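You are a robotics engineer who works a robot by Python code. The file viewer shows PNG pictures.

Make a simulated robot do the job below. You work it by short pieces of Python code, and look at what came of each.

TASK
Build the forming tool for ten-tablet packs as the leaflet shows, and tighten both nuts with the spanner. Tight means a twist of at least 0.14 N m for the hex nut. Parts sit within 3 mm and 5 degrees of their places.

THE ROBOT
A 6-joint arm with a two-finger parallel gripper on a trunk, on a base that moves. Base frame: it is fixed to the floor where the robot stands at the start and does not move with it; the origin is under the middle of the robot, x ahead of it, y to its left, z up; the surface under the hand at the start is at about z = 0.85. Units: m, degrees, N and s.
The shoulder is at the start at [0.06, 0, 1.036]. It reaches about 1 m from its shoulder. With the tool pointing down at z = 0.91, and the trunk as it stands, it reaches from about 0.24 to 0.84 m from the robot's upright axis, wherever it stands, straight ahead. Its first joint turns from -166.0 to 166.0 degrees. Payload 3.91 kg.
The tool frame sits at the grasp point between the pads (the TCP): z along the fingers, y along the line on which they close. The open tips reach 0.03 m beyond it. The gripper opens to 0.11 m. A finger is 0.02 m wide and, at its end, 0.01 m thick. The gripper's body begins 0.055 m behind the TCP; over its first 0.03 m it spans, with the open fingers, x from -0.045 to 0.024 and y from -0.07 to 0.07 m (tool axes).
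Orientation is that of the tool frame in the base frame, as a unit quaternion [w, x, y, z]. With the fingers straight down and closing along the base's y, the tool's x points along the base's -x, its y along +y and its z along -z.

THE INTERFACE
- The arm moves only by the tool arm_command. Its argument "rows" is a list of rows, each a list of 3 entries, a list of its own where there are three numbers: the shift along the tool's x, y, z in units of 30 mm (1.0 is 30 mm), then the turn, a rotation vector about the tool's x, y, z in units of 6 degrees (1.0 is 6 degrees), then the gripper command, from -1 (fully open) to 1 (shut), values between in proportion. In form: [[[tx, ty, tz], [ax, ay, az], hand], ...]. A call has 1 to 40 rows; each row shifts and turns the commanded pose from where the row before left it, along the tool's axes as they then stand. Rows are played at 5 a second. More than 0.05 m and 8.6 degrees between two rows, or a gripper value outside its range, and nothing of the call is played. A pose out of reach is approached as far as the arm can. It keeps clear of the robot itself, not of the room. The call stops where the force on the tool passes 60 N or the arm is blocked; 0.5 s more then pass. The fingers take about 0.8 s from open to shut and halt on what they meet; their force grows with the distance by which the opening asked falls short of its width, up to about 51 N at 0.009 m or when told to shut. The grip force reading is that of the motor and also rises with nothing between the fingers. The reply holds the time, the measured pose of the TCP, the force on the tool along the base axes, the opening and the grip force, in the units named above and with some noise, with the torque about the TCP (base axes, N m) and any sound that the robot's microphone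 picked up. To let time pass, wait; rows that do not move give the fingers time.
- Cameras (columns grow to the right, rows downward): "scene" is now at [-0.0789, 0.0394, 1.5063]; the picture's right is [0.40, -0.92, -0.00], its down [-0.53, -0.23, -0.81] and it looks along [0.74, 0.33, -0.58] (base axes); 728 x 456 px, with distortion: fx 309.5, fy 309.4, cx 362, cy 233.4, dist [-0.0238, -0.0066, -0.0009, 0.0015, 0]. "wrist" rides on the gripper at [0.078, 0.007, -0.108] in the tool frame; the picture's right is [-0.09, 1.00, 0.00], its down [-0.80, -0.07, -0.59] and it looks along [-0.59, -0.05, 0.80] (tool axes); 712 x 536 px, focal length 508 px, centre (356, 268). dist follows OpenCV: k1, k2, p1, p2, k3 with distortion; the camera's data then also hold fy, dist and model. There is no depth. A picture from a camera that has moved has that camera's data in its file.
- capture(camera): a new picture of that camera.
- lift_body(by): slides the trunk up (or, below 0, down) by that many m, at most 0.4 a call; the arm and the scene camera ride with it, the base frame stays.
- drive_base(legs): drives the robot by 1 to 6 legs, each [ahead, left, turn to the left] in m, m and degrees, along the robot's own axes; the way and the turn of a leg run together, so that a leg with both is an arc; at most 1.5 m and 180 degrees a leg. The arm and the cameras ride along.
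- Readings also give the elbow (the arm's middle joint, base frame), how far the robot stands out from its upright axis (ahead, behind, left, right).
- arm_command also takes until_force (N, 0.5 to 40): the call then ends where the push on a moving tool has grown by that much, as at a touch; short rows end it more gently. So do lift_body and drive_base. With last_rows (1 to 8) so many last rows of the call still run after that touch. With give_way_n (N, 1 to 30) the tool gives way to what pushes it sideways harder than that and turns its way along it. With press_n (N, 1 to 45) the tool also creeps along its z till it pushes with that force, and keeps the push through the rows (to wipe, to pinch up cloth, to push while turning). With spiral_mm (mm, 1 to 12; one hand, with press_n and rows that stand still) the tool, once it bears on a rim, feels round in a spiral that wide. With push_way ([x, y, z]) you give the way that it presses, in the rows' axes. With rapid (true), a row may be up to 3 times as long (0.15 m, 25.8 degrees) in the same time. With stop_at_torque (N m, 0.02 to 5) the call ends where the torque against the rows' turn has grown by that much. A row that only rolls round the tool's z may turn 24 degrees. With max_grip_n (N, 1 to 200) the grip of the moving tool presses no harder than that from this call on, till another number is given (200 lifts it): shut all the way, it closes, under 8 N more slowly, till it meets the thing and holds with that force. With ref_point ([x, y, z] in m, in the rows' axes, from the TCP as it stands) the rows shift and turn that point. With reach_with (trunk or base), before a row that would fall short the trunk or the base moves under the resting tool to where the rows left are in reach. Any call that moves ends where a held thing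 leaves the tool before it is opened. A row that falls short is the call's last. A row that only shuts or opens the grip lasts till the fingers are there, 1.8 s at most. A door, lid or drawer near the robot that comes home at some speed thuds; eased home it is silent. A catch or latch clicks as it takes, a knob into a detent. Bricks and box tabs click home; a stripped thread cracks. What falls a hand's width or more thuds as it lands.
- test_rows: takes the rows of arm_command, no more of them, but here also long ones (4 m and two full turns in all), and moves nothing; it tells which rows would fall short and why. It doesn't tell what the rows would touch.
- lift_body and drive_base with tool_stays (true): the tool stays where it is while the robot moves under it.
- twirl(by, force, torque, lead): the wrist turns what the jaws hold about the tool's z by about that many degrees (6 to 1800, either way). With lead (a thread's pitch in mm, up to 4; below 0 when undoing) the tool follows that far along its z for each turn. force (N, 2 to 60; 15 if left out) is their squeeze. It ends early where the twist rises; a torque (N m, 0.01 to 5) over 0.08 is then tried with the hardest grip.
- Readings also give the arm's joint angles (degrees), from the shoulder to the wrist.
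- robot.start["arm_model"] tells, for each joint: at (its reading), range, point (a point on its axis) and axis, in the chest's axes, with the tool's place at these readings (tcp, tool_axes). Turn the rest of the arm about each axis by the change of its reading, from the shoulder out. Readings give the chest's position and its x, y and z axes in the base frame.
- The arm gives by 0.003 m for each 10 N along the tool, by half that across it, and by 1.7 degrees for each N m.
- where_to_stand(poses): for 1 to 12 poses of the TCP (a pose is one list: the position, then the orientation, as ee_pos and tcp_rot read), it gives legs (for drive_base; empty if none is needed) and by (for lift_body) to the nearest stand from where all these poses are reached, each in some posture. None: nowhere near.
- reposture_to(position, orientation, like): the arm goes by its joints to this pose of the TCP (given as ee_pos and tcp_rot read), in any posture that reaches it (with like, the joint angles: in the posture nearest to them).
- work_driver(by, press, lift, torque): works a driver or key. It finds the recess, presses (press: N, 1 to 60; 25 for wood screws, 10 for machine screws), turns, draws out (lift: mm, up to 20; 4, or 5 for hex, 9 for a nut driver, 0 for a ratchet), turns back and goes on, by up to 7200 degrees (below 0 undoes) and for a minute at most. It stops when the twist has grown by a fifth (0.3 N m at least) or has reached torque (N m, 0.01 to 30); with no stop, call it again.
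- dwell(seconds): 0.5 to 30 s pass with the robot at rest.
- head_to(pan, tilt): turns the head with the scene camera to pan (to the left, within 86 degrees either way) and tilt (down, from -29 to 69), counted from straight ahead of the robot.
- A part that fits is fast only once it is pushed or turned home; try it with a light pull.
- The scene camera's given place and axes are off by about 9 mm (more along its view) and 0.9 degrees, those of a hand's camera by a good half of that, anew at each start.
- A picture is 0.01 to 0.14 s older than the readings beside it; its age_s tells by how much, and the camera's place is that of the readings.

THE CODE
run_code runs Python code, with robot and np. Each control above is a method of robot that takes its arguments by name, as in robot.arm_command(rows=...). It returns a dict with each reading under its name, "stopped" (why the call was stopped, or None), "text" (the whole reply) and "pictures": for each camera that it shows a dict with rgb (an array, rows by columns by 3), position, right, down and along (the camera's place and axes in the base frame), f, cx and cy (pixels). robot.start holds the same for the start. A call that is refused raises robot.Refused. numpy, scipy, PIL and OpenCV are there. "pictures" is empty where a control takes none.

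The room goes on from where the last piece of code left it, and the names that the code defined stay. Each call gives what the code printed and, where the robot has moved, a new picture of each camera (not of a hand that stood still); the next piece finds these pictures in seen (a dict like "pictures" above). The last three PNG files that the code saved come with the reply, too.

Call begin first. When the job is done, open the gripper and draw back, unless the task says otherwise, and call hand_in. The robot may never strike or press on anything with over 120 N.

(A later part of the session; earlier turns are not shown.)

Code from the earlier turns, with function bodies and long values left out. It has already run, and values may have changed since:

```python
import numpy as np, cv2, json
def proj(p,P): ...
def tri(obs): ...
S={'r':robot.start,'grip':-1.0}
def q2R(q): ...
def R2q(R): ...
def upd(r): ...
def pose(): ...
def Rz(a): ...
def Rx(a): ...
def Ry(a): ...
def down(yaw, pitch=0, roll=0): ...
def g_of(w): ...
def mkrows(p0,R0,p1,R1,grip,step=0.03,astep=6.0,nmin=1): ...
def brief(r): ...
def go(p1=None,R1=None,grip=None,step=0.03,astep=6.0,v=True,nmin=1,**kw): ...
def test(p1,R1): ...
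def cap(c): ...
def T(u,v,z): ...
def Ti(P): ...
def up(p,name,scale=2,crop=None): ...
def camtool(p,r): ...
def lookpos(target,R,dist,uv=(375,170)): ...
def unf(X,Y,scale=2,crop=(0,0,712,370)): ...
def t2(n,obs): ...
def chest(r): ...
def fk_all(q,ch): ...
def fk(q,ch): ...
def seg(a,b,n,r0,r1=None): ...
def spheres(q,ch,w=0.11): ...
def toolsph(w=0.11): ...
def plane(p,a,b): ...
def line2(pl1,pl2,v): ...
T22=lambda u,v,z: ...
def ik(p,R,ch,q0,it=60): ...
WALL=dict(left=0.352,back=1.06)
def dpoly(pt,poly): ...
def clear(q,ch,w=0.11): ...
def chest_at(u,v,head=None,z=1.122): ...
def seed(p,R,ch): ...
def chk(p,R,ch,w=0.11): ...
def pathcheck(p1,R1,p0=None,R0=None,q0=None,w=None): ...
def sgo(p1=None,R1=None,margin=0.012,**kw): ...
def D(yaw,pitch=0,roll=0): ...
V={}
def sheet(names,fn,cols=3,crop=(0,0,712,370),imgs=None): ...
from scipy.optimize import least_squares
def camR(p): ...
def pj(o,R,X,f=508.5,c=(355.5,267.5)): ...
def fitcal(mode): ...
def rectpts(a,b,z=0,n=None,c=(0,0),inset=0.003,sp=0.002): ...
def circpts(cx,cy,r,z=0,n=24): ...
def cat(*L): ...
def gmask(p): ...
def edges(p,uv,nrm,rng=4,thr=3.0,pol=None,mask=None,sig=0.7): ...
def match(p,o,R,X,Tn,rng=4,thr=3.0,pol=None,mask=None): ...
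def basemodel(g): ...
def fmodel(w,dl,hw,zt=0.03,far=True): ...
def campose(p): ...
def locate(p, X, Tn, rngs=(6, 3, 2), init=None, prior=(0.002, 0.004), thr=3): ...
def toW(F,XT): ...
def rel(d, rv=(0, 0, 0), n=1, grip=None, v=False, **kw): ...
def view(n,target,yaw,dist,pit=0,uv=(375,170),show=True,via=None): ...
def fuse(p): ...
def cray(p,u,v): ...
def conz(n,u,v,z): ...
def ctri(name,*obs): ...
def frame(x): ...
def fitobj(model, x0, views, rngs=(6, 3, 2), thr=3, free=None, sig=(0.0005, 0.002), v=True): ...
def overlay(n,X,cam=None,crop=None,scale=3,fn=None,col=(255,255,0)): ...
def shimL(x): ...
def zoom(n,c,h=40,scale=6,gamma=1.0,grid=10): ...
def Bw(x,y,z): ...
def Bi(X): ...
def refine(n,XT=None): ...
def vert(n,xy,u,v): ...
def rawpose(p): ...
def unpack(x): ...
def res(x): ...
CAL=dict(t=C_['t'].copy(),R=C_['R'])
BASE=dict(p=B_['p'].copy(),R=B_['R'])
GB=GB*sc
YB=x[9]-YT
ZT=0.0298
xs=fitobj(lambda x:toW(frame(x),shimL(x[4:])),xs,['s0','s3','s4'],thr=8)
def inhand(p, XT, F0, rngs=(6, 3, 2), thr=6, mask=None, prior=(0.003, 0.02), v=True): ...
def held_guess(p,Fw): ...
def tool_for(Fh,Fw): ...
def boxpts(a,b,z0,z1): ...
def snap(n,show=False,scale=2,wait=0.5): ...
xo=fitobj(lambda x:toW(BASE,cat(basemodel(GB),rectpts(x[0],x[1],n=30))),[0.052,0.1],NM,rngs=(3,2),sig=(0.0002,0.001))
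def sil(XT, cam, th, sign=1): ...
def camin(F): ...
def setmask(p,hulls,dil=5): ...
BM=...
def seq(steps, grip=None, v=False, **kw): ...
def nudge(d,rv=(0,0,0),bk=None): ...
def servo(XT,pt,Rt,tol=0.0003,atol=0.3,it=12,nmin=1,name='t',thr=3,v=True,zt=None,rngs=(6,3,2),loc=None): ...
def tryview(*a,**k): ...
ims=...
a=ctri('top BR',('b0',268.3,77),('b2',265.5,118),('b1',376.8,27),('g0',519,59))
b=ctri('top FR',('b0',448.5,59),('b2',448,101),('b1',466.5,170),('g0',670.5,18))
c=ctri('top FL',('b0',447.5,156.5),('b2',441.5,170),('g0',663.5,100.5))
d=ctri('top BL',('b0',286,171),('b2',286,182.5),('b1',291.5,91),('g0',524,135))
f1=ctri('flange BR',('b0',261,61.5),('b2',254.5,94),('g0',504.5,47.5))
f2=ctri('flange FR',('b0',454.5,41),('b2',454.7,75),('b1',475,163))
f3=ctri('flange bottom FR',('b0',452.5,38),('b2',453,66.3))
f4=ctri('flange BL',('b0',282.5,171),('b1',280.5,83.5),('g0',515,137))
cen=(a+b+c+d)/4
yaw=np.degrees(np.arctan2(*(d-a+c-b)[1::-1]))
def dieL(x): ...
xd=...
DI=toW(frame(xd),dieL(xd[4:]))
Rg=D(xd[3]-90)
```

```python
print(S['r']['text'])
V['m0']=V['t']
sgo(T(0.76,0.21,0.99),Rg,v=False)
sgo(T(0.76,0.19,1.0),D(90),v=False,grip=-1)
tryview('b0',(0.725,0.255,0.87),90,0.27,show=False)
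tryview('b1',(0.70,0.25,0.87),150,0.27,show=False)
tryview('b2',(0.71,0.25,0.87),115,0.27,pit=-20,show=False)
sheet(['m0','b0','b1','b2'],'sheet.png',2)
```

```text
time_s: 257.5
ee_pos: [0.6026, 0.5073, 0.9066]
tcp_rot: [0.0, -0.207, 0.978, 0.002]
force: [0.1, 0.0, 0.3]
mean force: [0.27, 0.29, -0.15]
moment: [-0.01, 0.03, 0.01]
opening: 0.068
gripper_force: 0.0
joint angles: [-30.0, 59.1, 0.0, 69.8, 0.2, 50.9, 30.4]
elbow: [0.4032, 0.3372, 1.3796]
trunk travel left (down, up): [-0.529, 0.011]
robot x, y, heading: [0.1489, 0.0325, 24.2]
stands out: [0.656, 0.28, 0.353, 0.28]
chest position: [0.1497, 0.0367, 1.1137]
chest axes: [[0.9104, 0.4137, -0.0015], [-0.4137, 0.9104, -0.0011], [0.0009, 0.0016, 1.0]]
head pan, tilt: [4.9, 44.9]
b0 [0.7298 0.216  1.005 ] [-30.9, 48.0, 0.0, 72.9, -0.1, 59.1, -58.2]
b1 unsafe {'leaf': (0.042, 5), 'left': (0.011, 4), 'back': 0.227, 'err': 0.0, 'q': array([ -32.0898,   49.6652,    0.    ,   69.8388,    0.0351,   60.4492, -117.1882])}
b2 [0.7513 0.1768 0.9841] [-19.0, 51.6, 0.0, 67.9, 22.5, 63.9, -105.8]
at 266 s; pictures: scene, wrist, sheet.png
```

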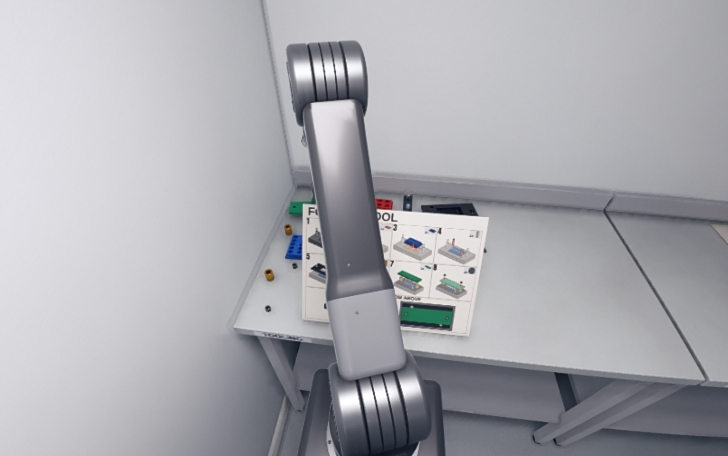

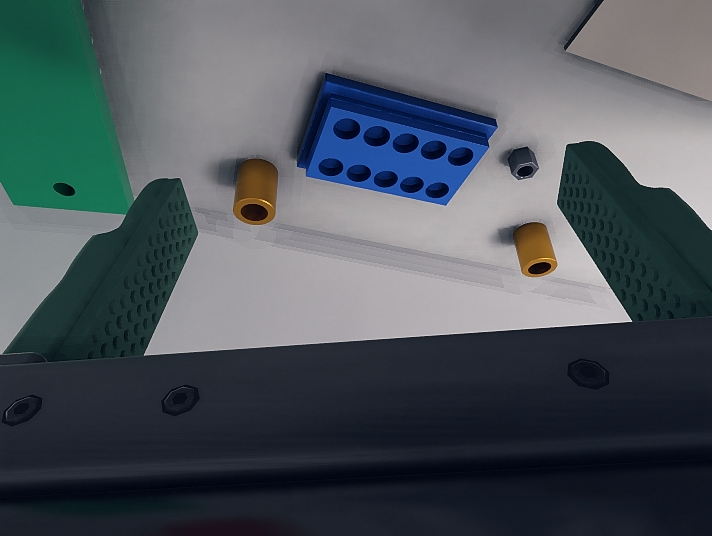

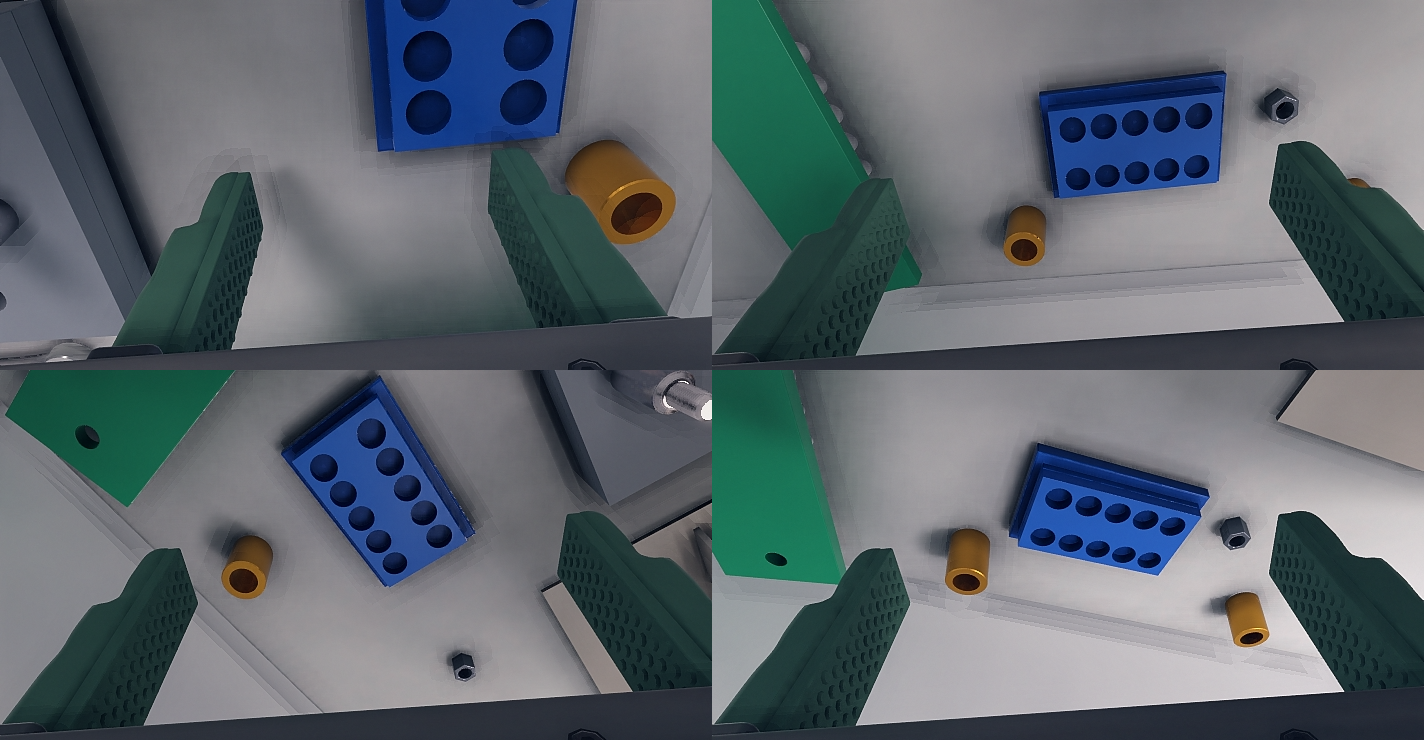

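```python
a=ctri('top BR',('b0',335,113),('b2',330,105));c=ctri('top FL',('b0',504,183),('b2',446,205))
cen=(a+c)/2
xd=fitobj(lambda x:toW(frame(x),dieL(x[4:])),[cen[0],cen[1],0.8698,*xd[3:]],['b0','b2','m0'],thr=6,rngs=(5,3,2),free=[0,1,2,3])
DI=toW(frame(xd),dieL(xd[4:]))
sl1=ctri('sleeve1 top',('b2',539,269),('b0',646,186)) ; print(conz('b2',539,269,0.881),conz('b2',256,212,0.881),conz('b0',312,250,0.881),conz('b0',573,109,0.861))
ch=chest(S['r'])
for pit in (0,-8,-12,-15,-20):
    R=D(xd[3],pit);tip=T(xd[0],xd[1],xd[2]-0.007);p=tip-R[:,2]*ZT
    print(pit,*chk(p,R,ch,0.1))
    R=D(180+YB,pit);tip=Bw(0,0,0.004);p=tip-R[:,2]*ZT
    print('   base',*chk(p,R,ch,0.1))
```

```text
top BR [0.7459 0.2301 0.8648] [(0.2, -0.2), (-0.2, 0.1)]
top FL [0.6601 0.2759 0.8665] [(0.3, -0.3), (-0.3, 0.1)]
fit [ 0.7041  0.2516  0.8696 91.0449  0.024   0.0419  0.0135  0.0155  0.0065] med 0.103 n [200, 199, 86] shift mm [[0.3, -0.1, -0.3], [0.0, 0.5, 0.8], [-0.4, -0.3, -0.2]]
sleeve1 top [0.6117 0.2626 0.9095] [(6.5, -1.3), (-7.1, 5.1)]
[0.5802 0.2998 0.881 ] [0.7664 0.2981 0.881 ] [0.7666 0.2996 0.881 ] [0.6276 0.2408 0.861 ]
0 [-35.  58.   0.  76.   0.  46. -55.] 0.0 {'leaf': (np.float64(0.047), 5), 'left': (np.float64(-0.002), 4), 'back': np.float64(0.282)}
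   base [ -12.   54.    0.   81.    0.   45. -166.] 0.0 {'leaf': (np.float64(0.052), 3), 'left': (np.float64(0.207), 4), 'back': np.float64(0.2)}
-8 [-32.  57.   0.  77.  10.  42. -65.] 0.0 {'leaf': (np.float64(0.032), 5), 'left': (np.float64(0.025), 4), 'back': np.float64(0.281)}
   base [ -12.   57.    0.   74.    2.   57. -168.] 0.0 {'leaf': (np.float64(0.068), 3), 'left': (np.float64(0.207), 4), 'back': np.float64(0.181)}
-12 [-31.  56.   0.  78.  16.  41. -71.] 0.0 {'leaf': (np.float64(0.025), 5), 'left': (np.float64(0.039), 4), 'back': np.float64(0.281)}
   base [ -11.   58.    0.   71.    3.   63. -169.] 0.0 {'leaf': (np.float64(0.073), 3), 'left': (np.float64(0.207), 4), 'back': np.float64(0.171)}
-15 [-29.  56.   0.  78.  21.  40. -76.] 0.0 {'leaf': (np.float64(0.02), 5), 'left': (np.float64(0.05), 4), 'back': np.float64(0.281)}
   base [ -11.   60.    0.   68.    3.   67. -169.] 0.0 {'leaf': (np.float64(0.074), 3), 'left': (np.float64(0.207), 4), 'back': np.float64(0.165)}
-20 [-27.  56.   0.  78.  29.  40. -84.] 0.0 {'leaf': (np.float64(0.012), 5), 'left': (np.float64(0.07), 4), 'back': np.float64(0.281)}
   base [ -11.   62.    0.   64.    4.   74. -170.] 0.0 {'leaf': (np.float64(0.072), 3), 'left': (np.float64(0.207), 4), 'back': np.float64(0.155)}
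at 266 s; pictures: none, as the robot has not moved
```

```python
Rg=D(xd[3],-8)
def attip(tip,R): return np.array(tip)-R[:,2]*ZT
sgo(attip(T(xd[0],xd[1]-0.02,0.96),Rg),Rg,v=False)
r=rel([0,0,0],grip=g_of(0.096),n=2,v=True,max_grip_n=200)
sgo(attip(T(xd[0],xd[1],0.90),Rg),Rg)
p=snap('t');print(refine('t',DI))
p=servo(DI,attip(T(xd[0],xd[1],xd[2]+0.008),Rg),Rg,tol=0.0007,thr=6,atol=0.4)
print(S['r']['stands out'])
```

```text
t 268.1 pos [0.5527, 0.4927, 0.9875] q [-0.034, 0.842, -0.535, -0.059] F [0.8, -0.2, -0.4] M [0.02, -0.02, -0.03] open 0.0961 gf 0.0 stop None
t 269.2 pos [0.5454, 0.5083, 0.9298] q [-0.038, 0.84, -0.538, -0.061] F [-0.6, -0.4, -0.4] M [0.03, 0.0, 0.04] open 0.0961 gf 0.1 stop None
(array([0.0001, 0.0004, 0.0003, 0.0003, 0.0001, 0.0008]), np.float64(0.11176515026796727), np.int64(179))
  err mm [  1.19   1.69 -22.56] deg [-0.24 -0.16  0.04] med 0.12 n 179
  err mm [-1.39  0.19  0.44] deg [-0.48 -0.12  0.05] med 0.22 n 200
  err mm [-0.26 -0.58 -0.52] deg [-0.48 -0.09  0.04] med 0.22 n 200
  err mm [-0.22 -0.65 -0.64] deg [ 0.16 -0.05  0.09] med 0.2 n 200
[0.62, 0.28, 0.353, 0.28]
at 273 s; pictures: scene, wrist
```

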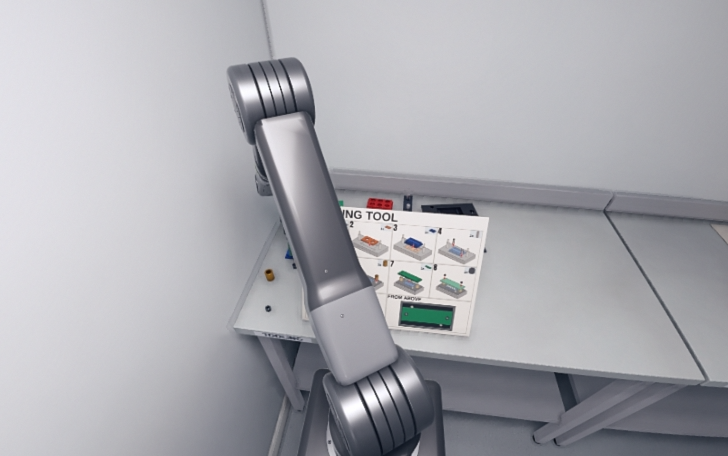

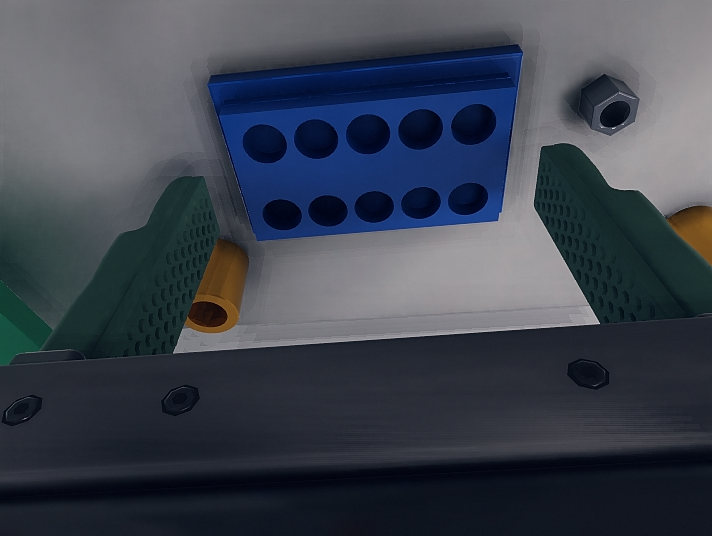

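```python
p=servo(DI,attip(T(xd[0],xd[1],xd[2]-0.0075),Rg),Rg,tol=0.0006,zt=0.0005,thr=6,atol=0.4)
r=rel([0,0,0],grip=1,max_grip_n=40,n=1,v=True)
p=snap('g0');brief(S['r'])
rel([0,0,0.012],n=3,v=True)
p=snap('g1',True,wait=1.5);print(S['r']['mean force'])
FH=inhand(p,dieL(xd[4:]),held_guess(V['t'],frame(xd)))
```

```text
err mm [ -0.22  -0.64 -16.14] deg [ 0.1  -0.03  0.08] med 0.21 n 200
  err mm [ 0.48  0.33 -0.38] deg [ 0.24 -0.12  0.07] med 0.15 n 200
t 276.0 pos [0.5456, 0.5086, 0.8928] q [-0.035, 0.839, -0.539, -0.056] F [0.4, -0.2, -0.8] M [0.03, -0.01, -0.02] open 0.0835 gf 41.0 stop None
t 276.5 pos [0.5456, 0.5086, 0.8928] q [-0.035, 0.839, -0.539, -0.055] F [0.1, 0.9, -0.1] M [0.02, 0.02, 0.01] open 0.0835 gf 41.1 stop None
t 277.5 pos [0.5438, 0.5085, 0.9025] q [-0.035, 0.839, -0.539, -0.055] F [-0.6, 0.8, -2.9] M [0.0, -0.01, 0.03] open 0.0835 gf 41.1 stop None
[0.12, 0.13, -1.98]
in hand [-1.84  0.03 22.98] rot [-0.27 -0.05 -0.01] med 0.16 n 172
at 279 s; pictures: scene, wrist, g1.png
```

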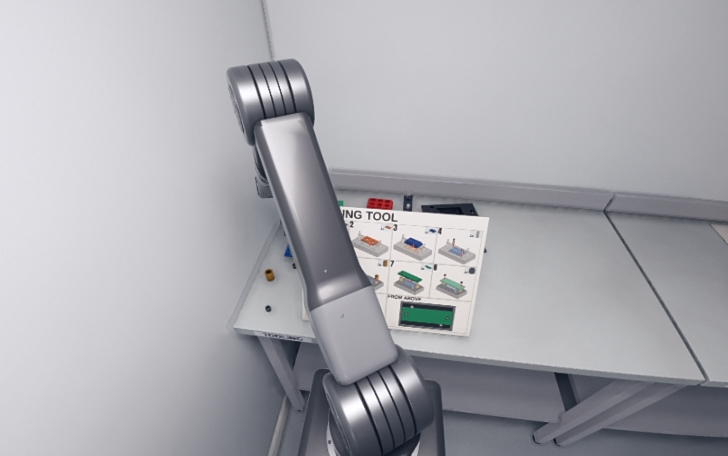

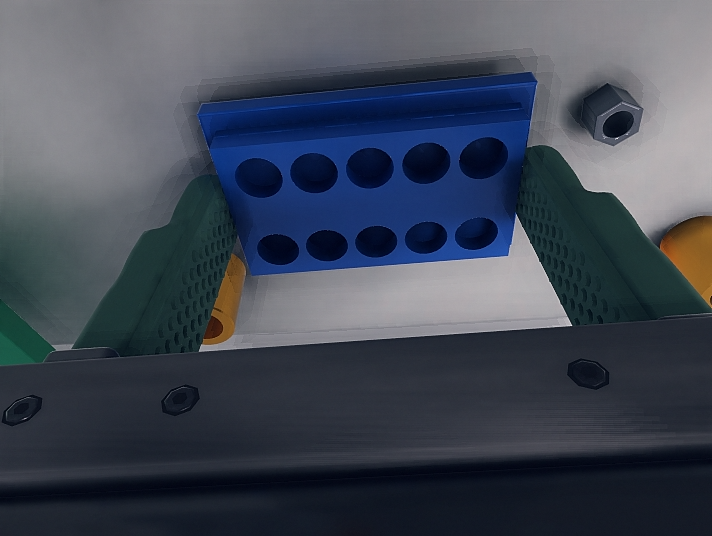

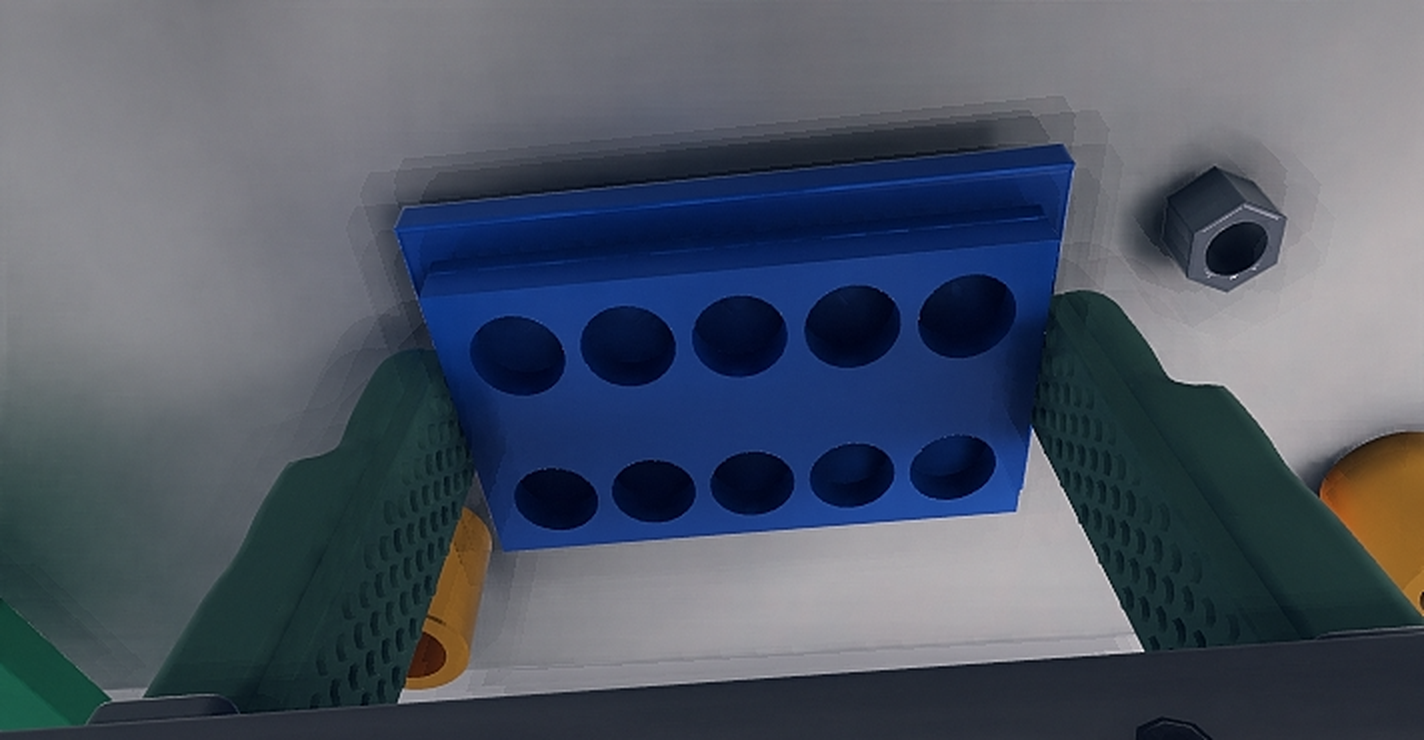

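```python
def hv(F,xy,uv):
    s=least_squares(lambda z:pj(CAL['t'],CAL['R'],F['p']+F['R']@np.array([xy[0],z[1],z[0]]))[0]-uv,[-0.01,xy[1]]);return s.x
for uv,y in [((201.5,103.5),-0.046),((532,72.5),0.046),((199,115),-0.046),((537,81.5),0.046)]: print(hv(FH,(-0.029,y),uv))
HELD=[np.vstack([boxpts(0.029,0.046,-0.020,-0.012),boxpts(0.024,0.042,-0.012,0)])@FH['R'].T+FH['p']]
Rd=BASE['R']@Rz(180)
p0_,R0_=pose()
sgo(p0_+T(0.02,-0.01,0.11),v=False,step=0.02)
pt,Rt=tool_for(FH,dict(p=Bw(0.03,0.06,0.11),R=BASE['R']@Rz(135)))
sgo(pt,Rt,step=0.02,v=False)
pt,Rt=tool_for(FH,dict(p=Bw(0,0,0.10),R=Rd))
sgo(pt,Rt,step=0.02)
p=snap('t');print(refine('t',BM),Bi(p['tp']+p['tR']@FH['p']))
F1=inhand(p,dieL(xd[4:]),FH)
```

```text
[-0.0162 -0.0456]
[-0.0157  0.0458]
[-0.0094 -0.0449]
[-0.0102  0.0457]
t 284.8 pos [0.679, 0.3322, 0.9987] q [0.012, 0.977, 0.203, -0.062] F [0.7, -0.1, -2.5] M [0.01, -0.03, -0.01] open 0.0835 gf 40.9 stop None
(array([-0.0001, -0.0003, -0.    , -0.    , -0.0004, -0.0009]), np.float64(0.0894168750607879), np.int64(119)) [ 0.0021 -0.0006  0.0977]
in hand [-1.84  0.03 22.98] rot [0. 0. 0.] med 0.0 n 0
at 285 s; pictures: scene, wrist
```

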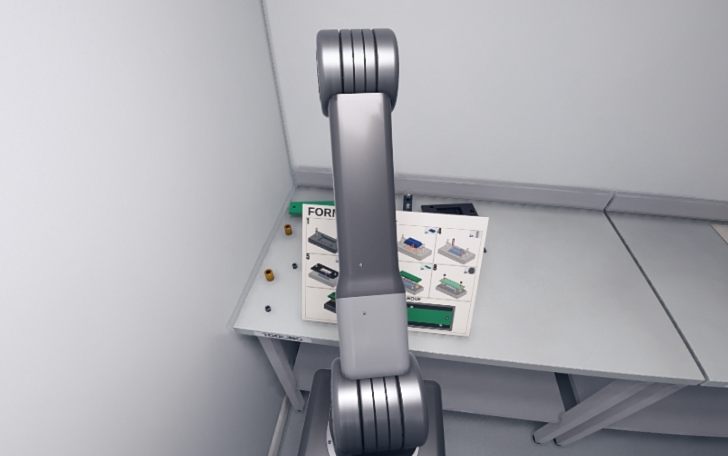

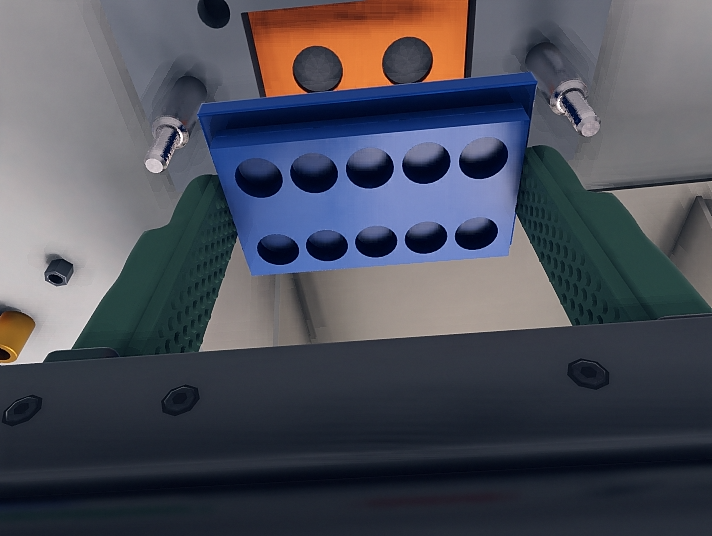

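```python
def rawmask(p):
    m=p.pop('mask',None);g_=gmask(p)
    if m is not None: p['mask']=m
    return g_
F1=inhand(p,dieL(xd[4:]),FH,mask=rawmask(p),rngs=(3,2))
pt,Rt=tool_for(FH,dict(p=Bw(0,0,0.035),R=Rd))
sgo(pt,Rt,step=0.012)
pt,Rt=tool_for(FH,dict(p=Bw(0,0,0.0225),R=Rd))
p=servo(BM,pt,Rt,tol=0.0004,zt=0.001,atol=0.3,nmin=4,rngs=(5,2))
F1=inhand(p,dieL(xd[4:]),FH,mask=rawmask(p),rngs=(3,2))
overlay('t',BM[0],crop=(100,0,620,370),scale=3,fn='o.png')
```

```text
in hand [-1.83  0.04 22.96] rot [ 0.12 -0.03  0.04] med 0.17 n 170
t 287.0 pos [0.6766, 0.3328, 0.94] q [0.013, 0.978, 0.197, -0.067] F [0.5, 0.2, -2.5] M [0.02, -0.04, -0.03] open 0.0835 gf 40.8 stop None
  err mm [  0.76  -0.81 -14.8 ] deg [ 0.19 -0.12  0.17] med 0.09 n 147
  err mm [0.81 0.31 0.63] deg [0.18 0.02 0.21] med 0.14 n 170
  err mm [-1.04 -0.23  0.09] deg [0.24 0.19 0.18] med 0.2 n 144
  err mm [-0.96 -0.25  0.09] deg [0.24 0.27 0.2 ] med 0.2 n 145
  err mm [-1.11 -0.2  -0.66] deg [-0.3  -0.    0.18] med 0.19 n 178
  err mm [-1.1  -0.17 -0.63] deg [-0.31 -0.01  0.18] med 0.19 n 178
  err mm [-0.07 -0.37 -0.32] deg [-0.3  -0.09  0.19] med 0.13 n 174
in hand [-1.88  0.01 23.06] rot [ 0.2  -0.11  0.08] med 0.19 n 172
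at 293 s; pictures: scene, wrist, o.png
```

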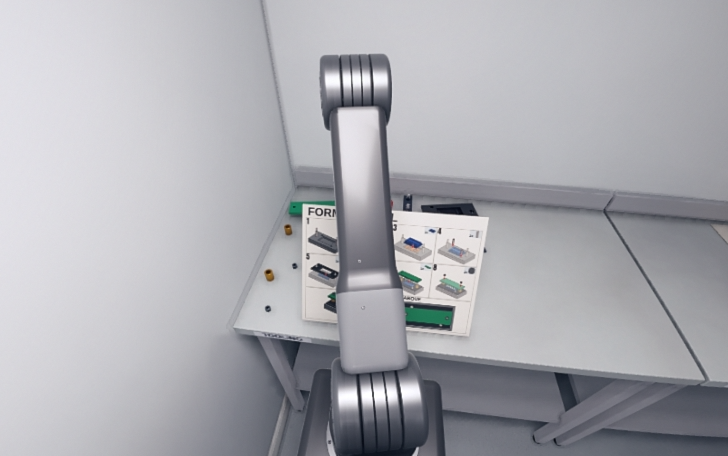

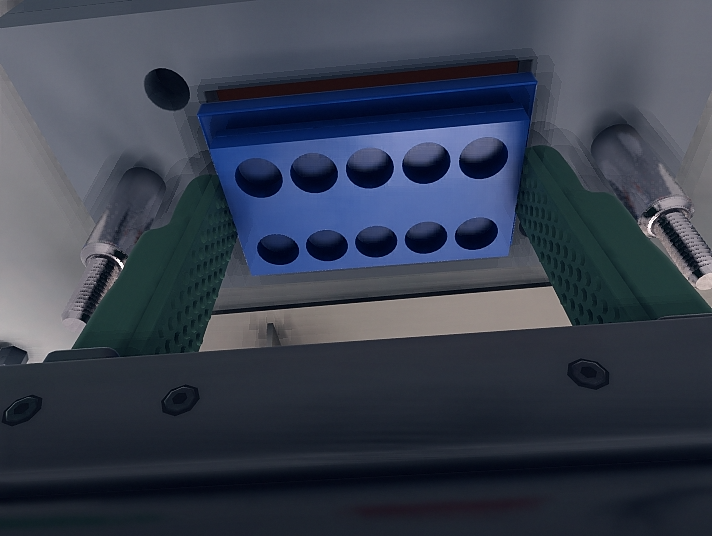

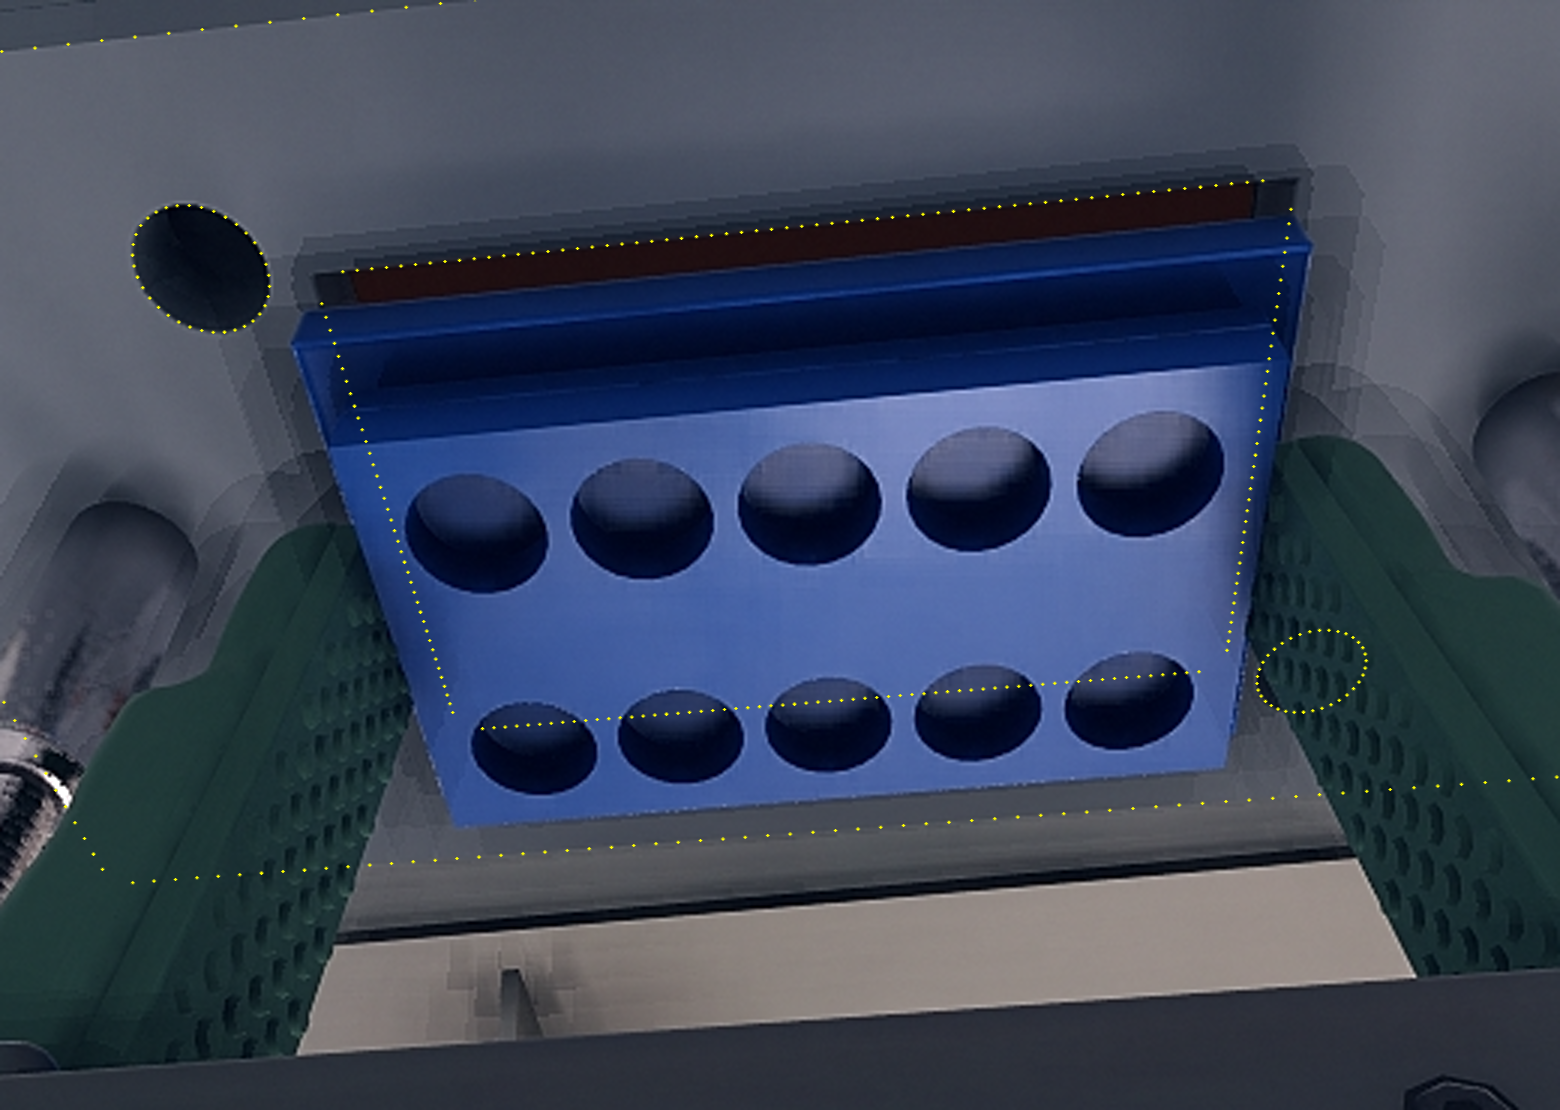

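```python
def state(XT=None,n='t',wait=1.0,rngs=(5,2)):
    p=snap(n,wait=wait);c,x,m,k=locate(p,*(XT or BM),rngs=rngs);p['tp'],p['tR']=c[2],c[3]
    e=Bi(p['tp']+p['tR']@FH['p']);Rr=BASE['R'].T@p['tR']@FH['R']
    print('part at mm',np.round(e*1000,2),'tilt',np.round(np.degrees(Rr[:2,2]),2),'yaw',round(np.degrees(np.arctan2(Rr[1,0],Rr[0,0])),2),'F',np.round(BASE['R'].T@np.array(S['r']['mean force']),1),'med',round(m,2),k)
    return e
r=rel([0,0,-0.017],n=28,until_force=4.0,v=True)
e=state()
```

```text
t 295.9 pos [0.678, 0.3332, 0.9214] q [0.014, 0.978, 0.199, -0.067] F [1.1, -0.4, -1.4] M [-0.05, -0.01, 0.04] open 0.0835 gf 41.7 stop stopped in row 12: the force on the tool changed by as much as was asked; the commanded pose now lies on the row's line, as far along as the tool got
part at mm [-0.48 -0.18 18.33] tilt [-0.36 -0.17] yaw -179.83 F [ 2.2 -0.2 -0.8] med 0.25 108
at 297 s; pictures: scene, wrist
```

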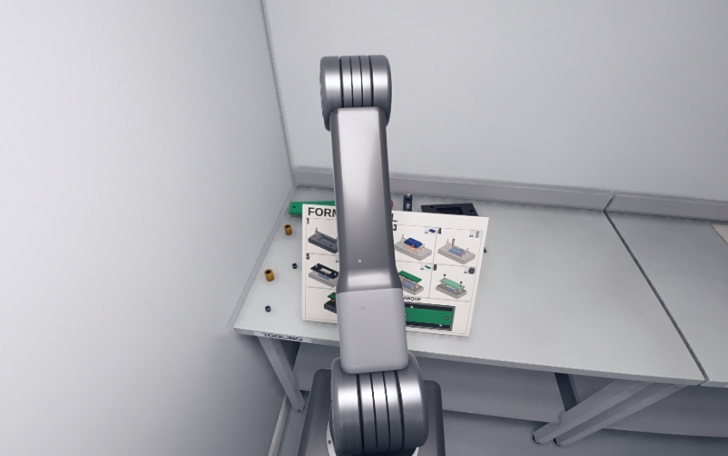

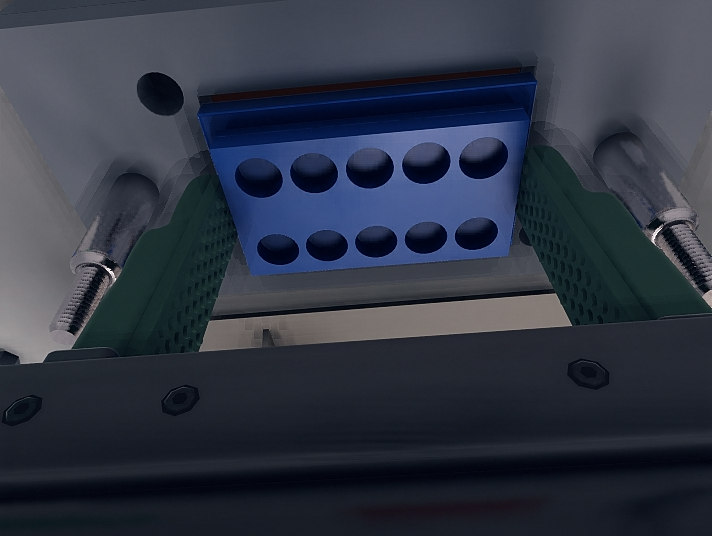

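```python
def lower(dz,pre=None,f=4.0,row=0.0006,v=True,**kw):
    p0,R=pose();rows=[]
    if pre is not None: rows+=mkrows(p0,R,p0+np.array(pre),R,S['grip'],nmin=2)
    n=min(40-len(rows),int(np.ceil(dz/row)))
    rows+=mkrows(p0,R,p0-[0,0,dz],R,S['grip'],nmin=n)
    r=upd(robot.arm_command(rows=rows,until_force=f,**kw))
    if v: brief(r)
    return r
r=lower(0.013,pre=BASE['R']@[0.0009,0.0001,0.001],f=5)
e=state()
```

```text
t 300.8 pos [0.6788, 0.3325, 0.9145] q [0.011, 0.977, 0.198, -0.071] F [-1.8, -1.9, -0.6] M [-0.13, 0.01, 0.03] open 0.0835 gf 40.9 stop stopped in row 17: the force on the tool changed by as much as was asked; the commanded pose now lies on the row's line, as far along as the tool got
part at mm [ 1.26  0.17 11.45] tilt [ 0.48 -0.2 ] yaw -179.9 F [-2.7 -0.8 -0.1] med 0.15 129
at 302 s; pictures: scene, wrist
```

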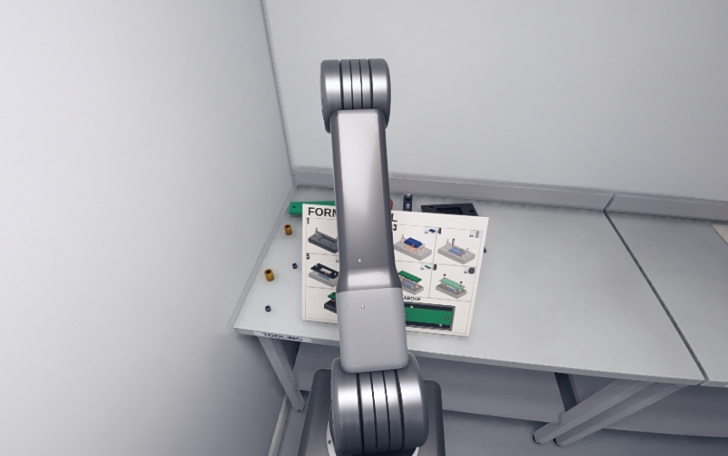

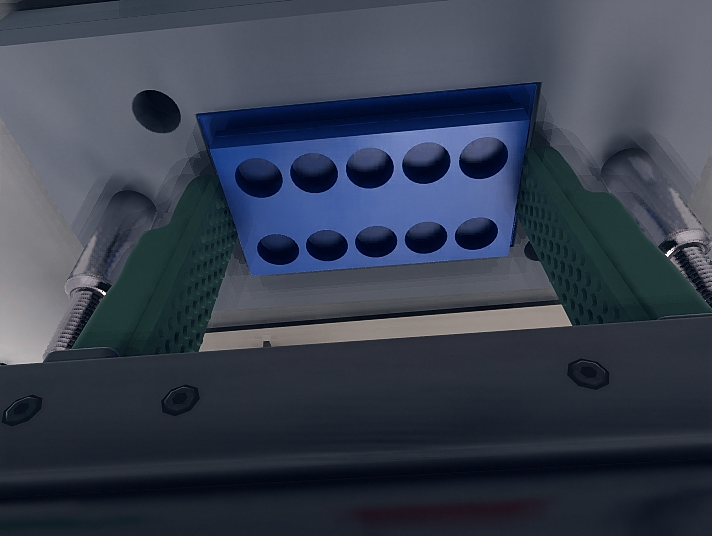

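```python
r=lower(0.005,pre=BASE['R']@[-0.0006,-0.0001,0.0],f=6,row=0.0004)
e=state()
```

```text
t 304.1 pos [0.6786, 0.3322, 0.9145] q [0.011, 0.978, 0.199, -0.068] F [0.2, -0.6, 0.7] M [-0.09, -0.1, 0.01] open 0.0835 gf 41.0 stop stopped in row 9: the force on the tool changed by as much as was asked; the commanded pose now lies on the row's line, as far along as the tool got
part at mm [ 1.    0.17 11.23] tilt [ 0.28 -0.15] yaw -179.93 F [ 0.2 -0.4 -1. ] med 0.14 122
at 305 s; pictures: scene, wrist
```

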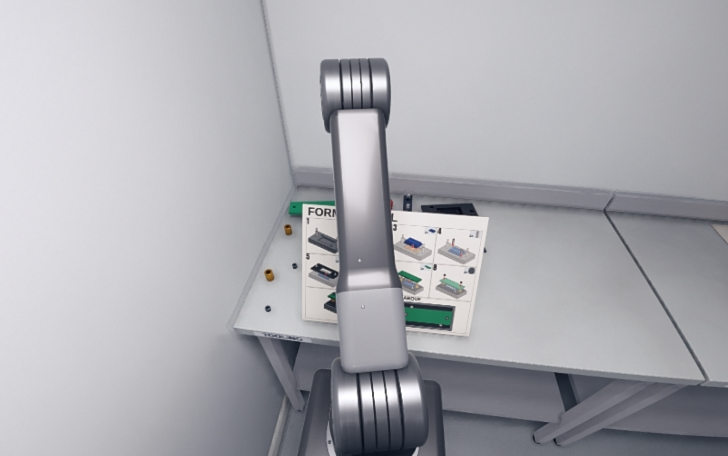

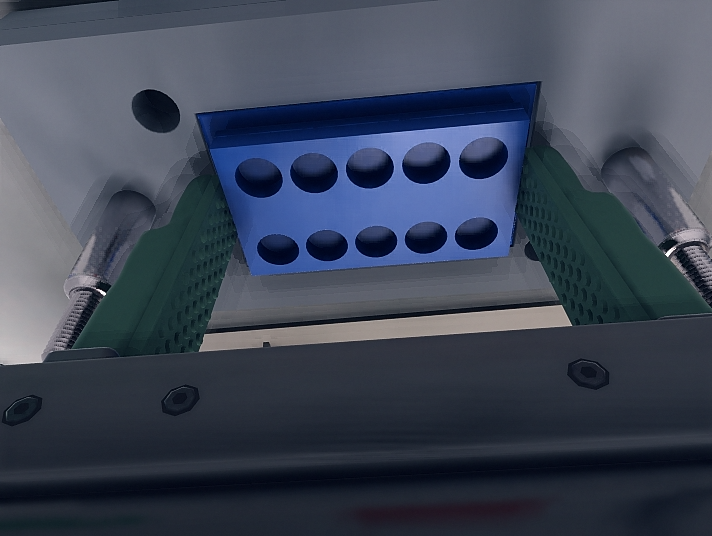

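```python
r=rel([0,0,0],grip=g_of(0.090),v=True);HELD=[]
rel([0,0,0.085],n=5,v=True)
sgo(Bw(0.04,0,0.13),D(170),grip=-1,v=False)
view('k1',(0.749,0.032,0.885),170,0.24,pit=-10,show=False)
view('k0',(0.749,0.032,0.885),90,0.25,show=False)
BM2=toW(BASE,cat(circpts(-GB[2],-GB[3],GB[4],n=36),circpts(GB[2],GB[3],GB[4],n=36),rectpts(xo[0],xo[1],sp=0.003)))
for n in ('k0','k1'): print(refine(n,BM2))
def bframe(x): return dict(p=Bw(*x[:3]),R=BASE['R']@Rz(x[3]))
xdb=fitobj(lambda x:toW(bframe(x),dieL(xd[4:])),[0.0005,0,0.011,0],['k0','k1'],thr=6,rngs=(4,2),sig=(0.0001,0.0005))
sheet(['k0','k1'],'sheet.png',2)
```

```text
t 305.9 pos [0.6777, 0.3317, 0.9141] q [0.011, 0.978, 0.197, -0.069] F [0.1, 0.4, 0.8] M [-0.02, 0.01, 0.01] open 0.0898 gf 0.1 stop None
t 307.4 pos [0.6783, 0.3301, 0.9988] q [0.011, 0.978, 0.197, -0.069] F [0.4, 0.4, 0.3] M [-0.04, -0.02, 0.03] open 0.0898 gf 0.0 stop None
k1 [0.7932 0.0314 0.9862] [-10.2, 54.5, 0.0, 63.3, 3.8, 71.4, -160.7]
k0 [0.7544 0.0032 1.0004] [-9.2, 45.5, 0.0, 79.1, 0.4, 55.4, -80.2]
(array([ 0.0003, -0.0004, -0.0008, -0.001 , -0.0014,  0.0003]), np.float64(0.06728817706385044), np.int64(201))
(array([-0.0002, -0.    , -0.0008,  0.001 ,  0.0001,  0.0001]), np.float64(0.05338135069432387), np.int64(201))
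fit [ 0.0002 -0.0008  0.0112  0.0357] med 0.076 n [200, 200] shift mm [[0.3, 0.3, -0.0], [-0.3, -0.3, 0.0]]
at 313 s; pictures: scene, wrist, sheet.png
```

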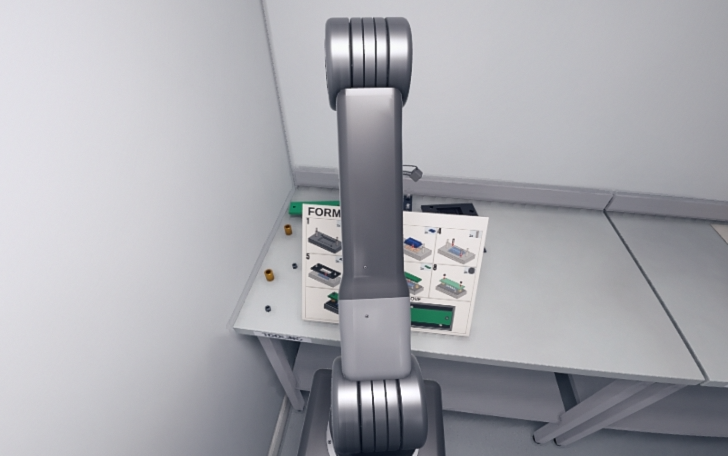

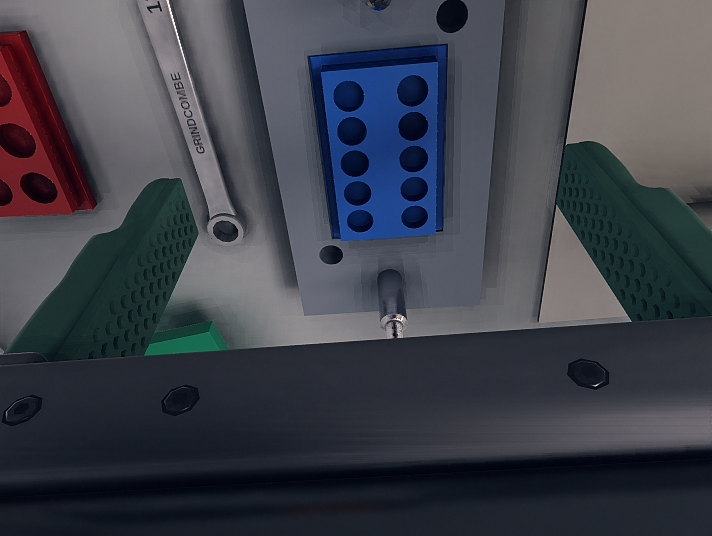

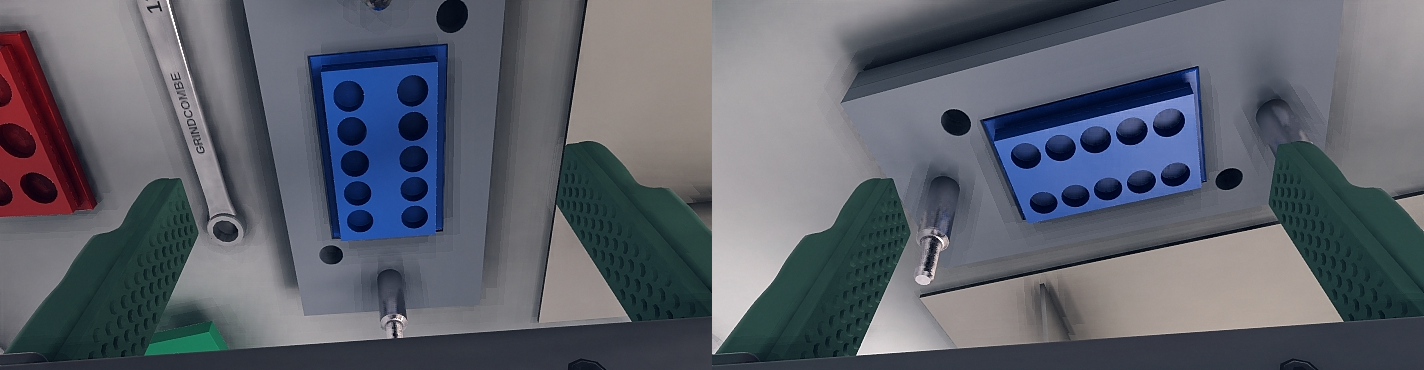

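```python
view('k2',(0.749,0.032,0.885),-20,0.27,pit=10,show=False)
view('k3',(0.749,0.032,0.885),-90,0.25,show=False)
def asm(x): return cat(toW(bframe(x),dieL(x[4:9])),toW(BASE,cat(circpts(-GB[2],-GB[3],GB[4],n=48),circpts(GB[2],GB[3],GB[4],n=48),rectpts(x[9],x[10],sp=0.004))))
for n in ('k2','k3'): refine(n,BM2)
xa=fitobj(asm,[*xdb,*xd[4:],*xo],['k0','k1','k2','k3'],thr=4,rngs=(4,2,2))
print(xa*1000)
AS=asm(xa)
sgo(T(0.86,-0.03,1.0),D(-60),v=False)
view('d0',(0.945,-0.087,0.87),-75,0.21,show=False)
view('d2',(0.945,-0.087,0.87),0,0.24,pit=-20,show=False)
view('d1',(0.945,-0.087,0.87),75,0.21,show=False)
sheet(['d0','d1','d2'],'sheet.png',2)
```

```text
k2 [0.7328 0.0313 1.0238] [-10.9, 44.9, 0.0, 74.9, 5.3, 69.0, 29.0]
k3 [0.7405 0.0619 1.0011] [-15.7, 44.6, 0.0, 80.5, 0.2, 54.6, 106.5]
fit [-0.0002 -0.0004  0.0101  0.0352  0.0241  0.0422  0.0136  0.0156  0.0065  0.0522  0.1004] med 0.06 n [386, 383, 404, 392] shift mm [[0.1, -0.0, -0.0], [-0.1, 0.1, -0.0], [0.1, 0.0, -0.0], [-0.0, 0.0, -0.0]]
[ -0.2364  -0.4306  10.0976  35.1505  24.1231  42.1988  13.5568  15.5662   6.544   52.2096 100.4349]
d0 [ 0.9335 -0.0766  0.9519] [-0.6, 70.1, 0.0, 36.0, -0.2, 73.7, 76.1]
d2 [ 0.8877 -0.0923  0.9603] [0.6, 56.5, 0.0, 66.7, -0.5, 36.7, 0.6]
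d1 [ 0.9461 -0.1021  0.9503] [1.5, 72.8, 0.0, 30.7, 0.3, 76.5, -76.2]
at 328 s; pictures: scene, wrist, sheet.png
```

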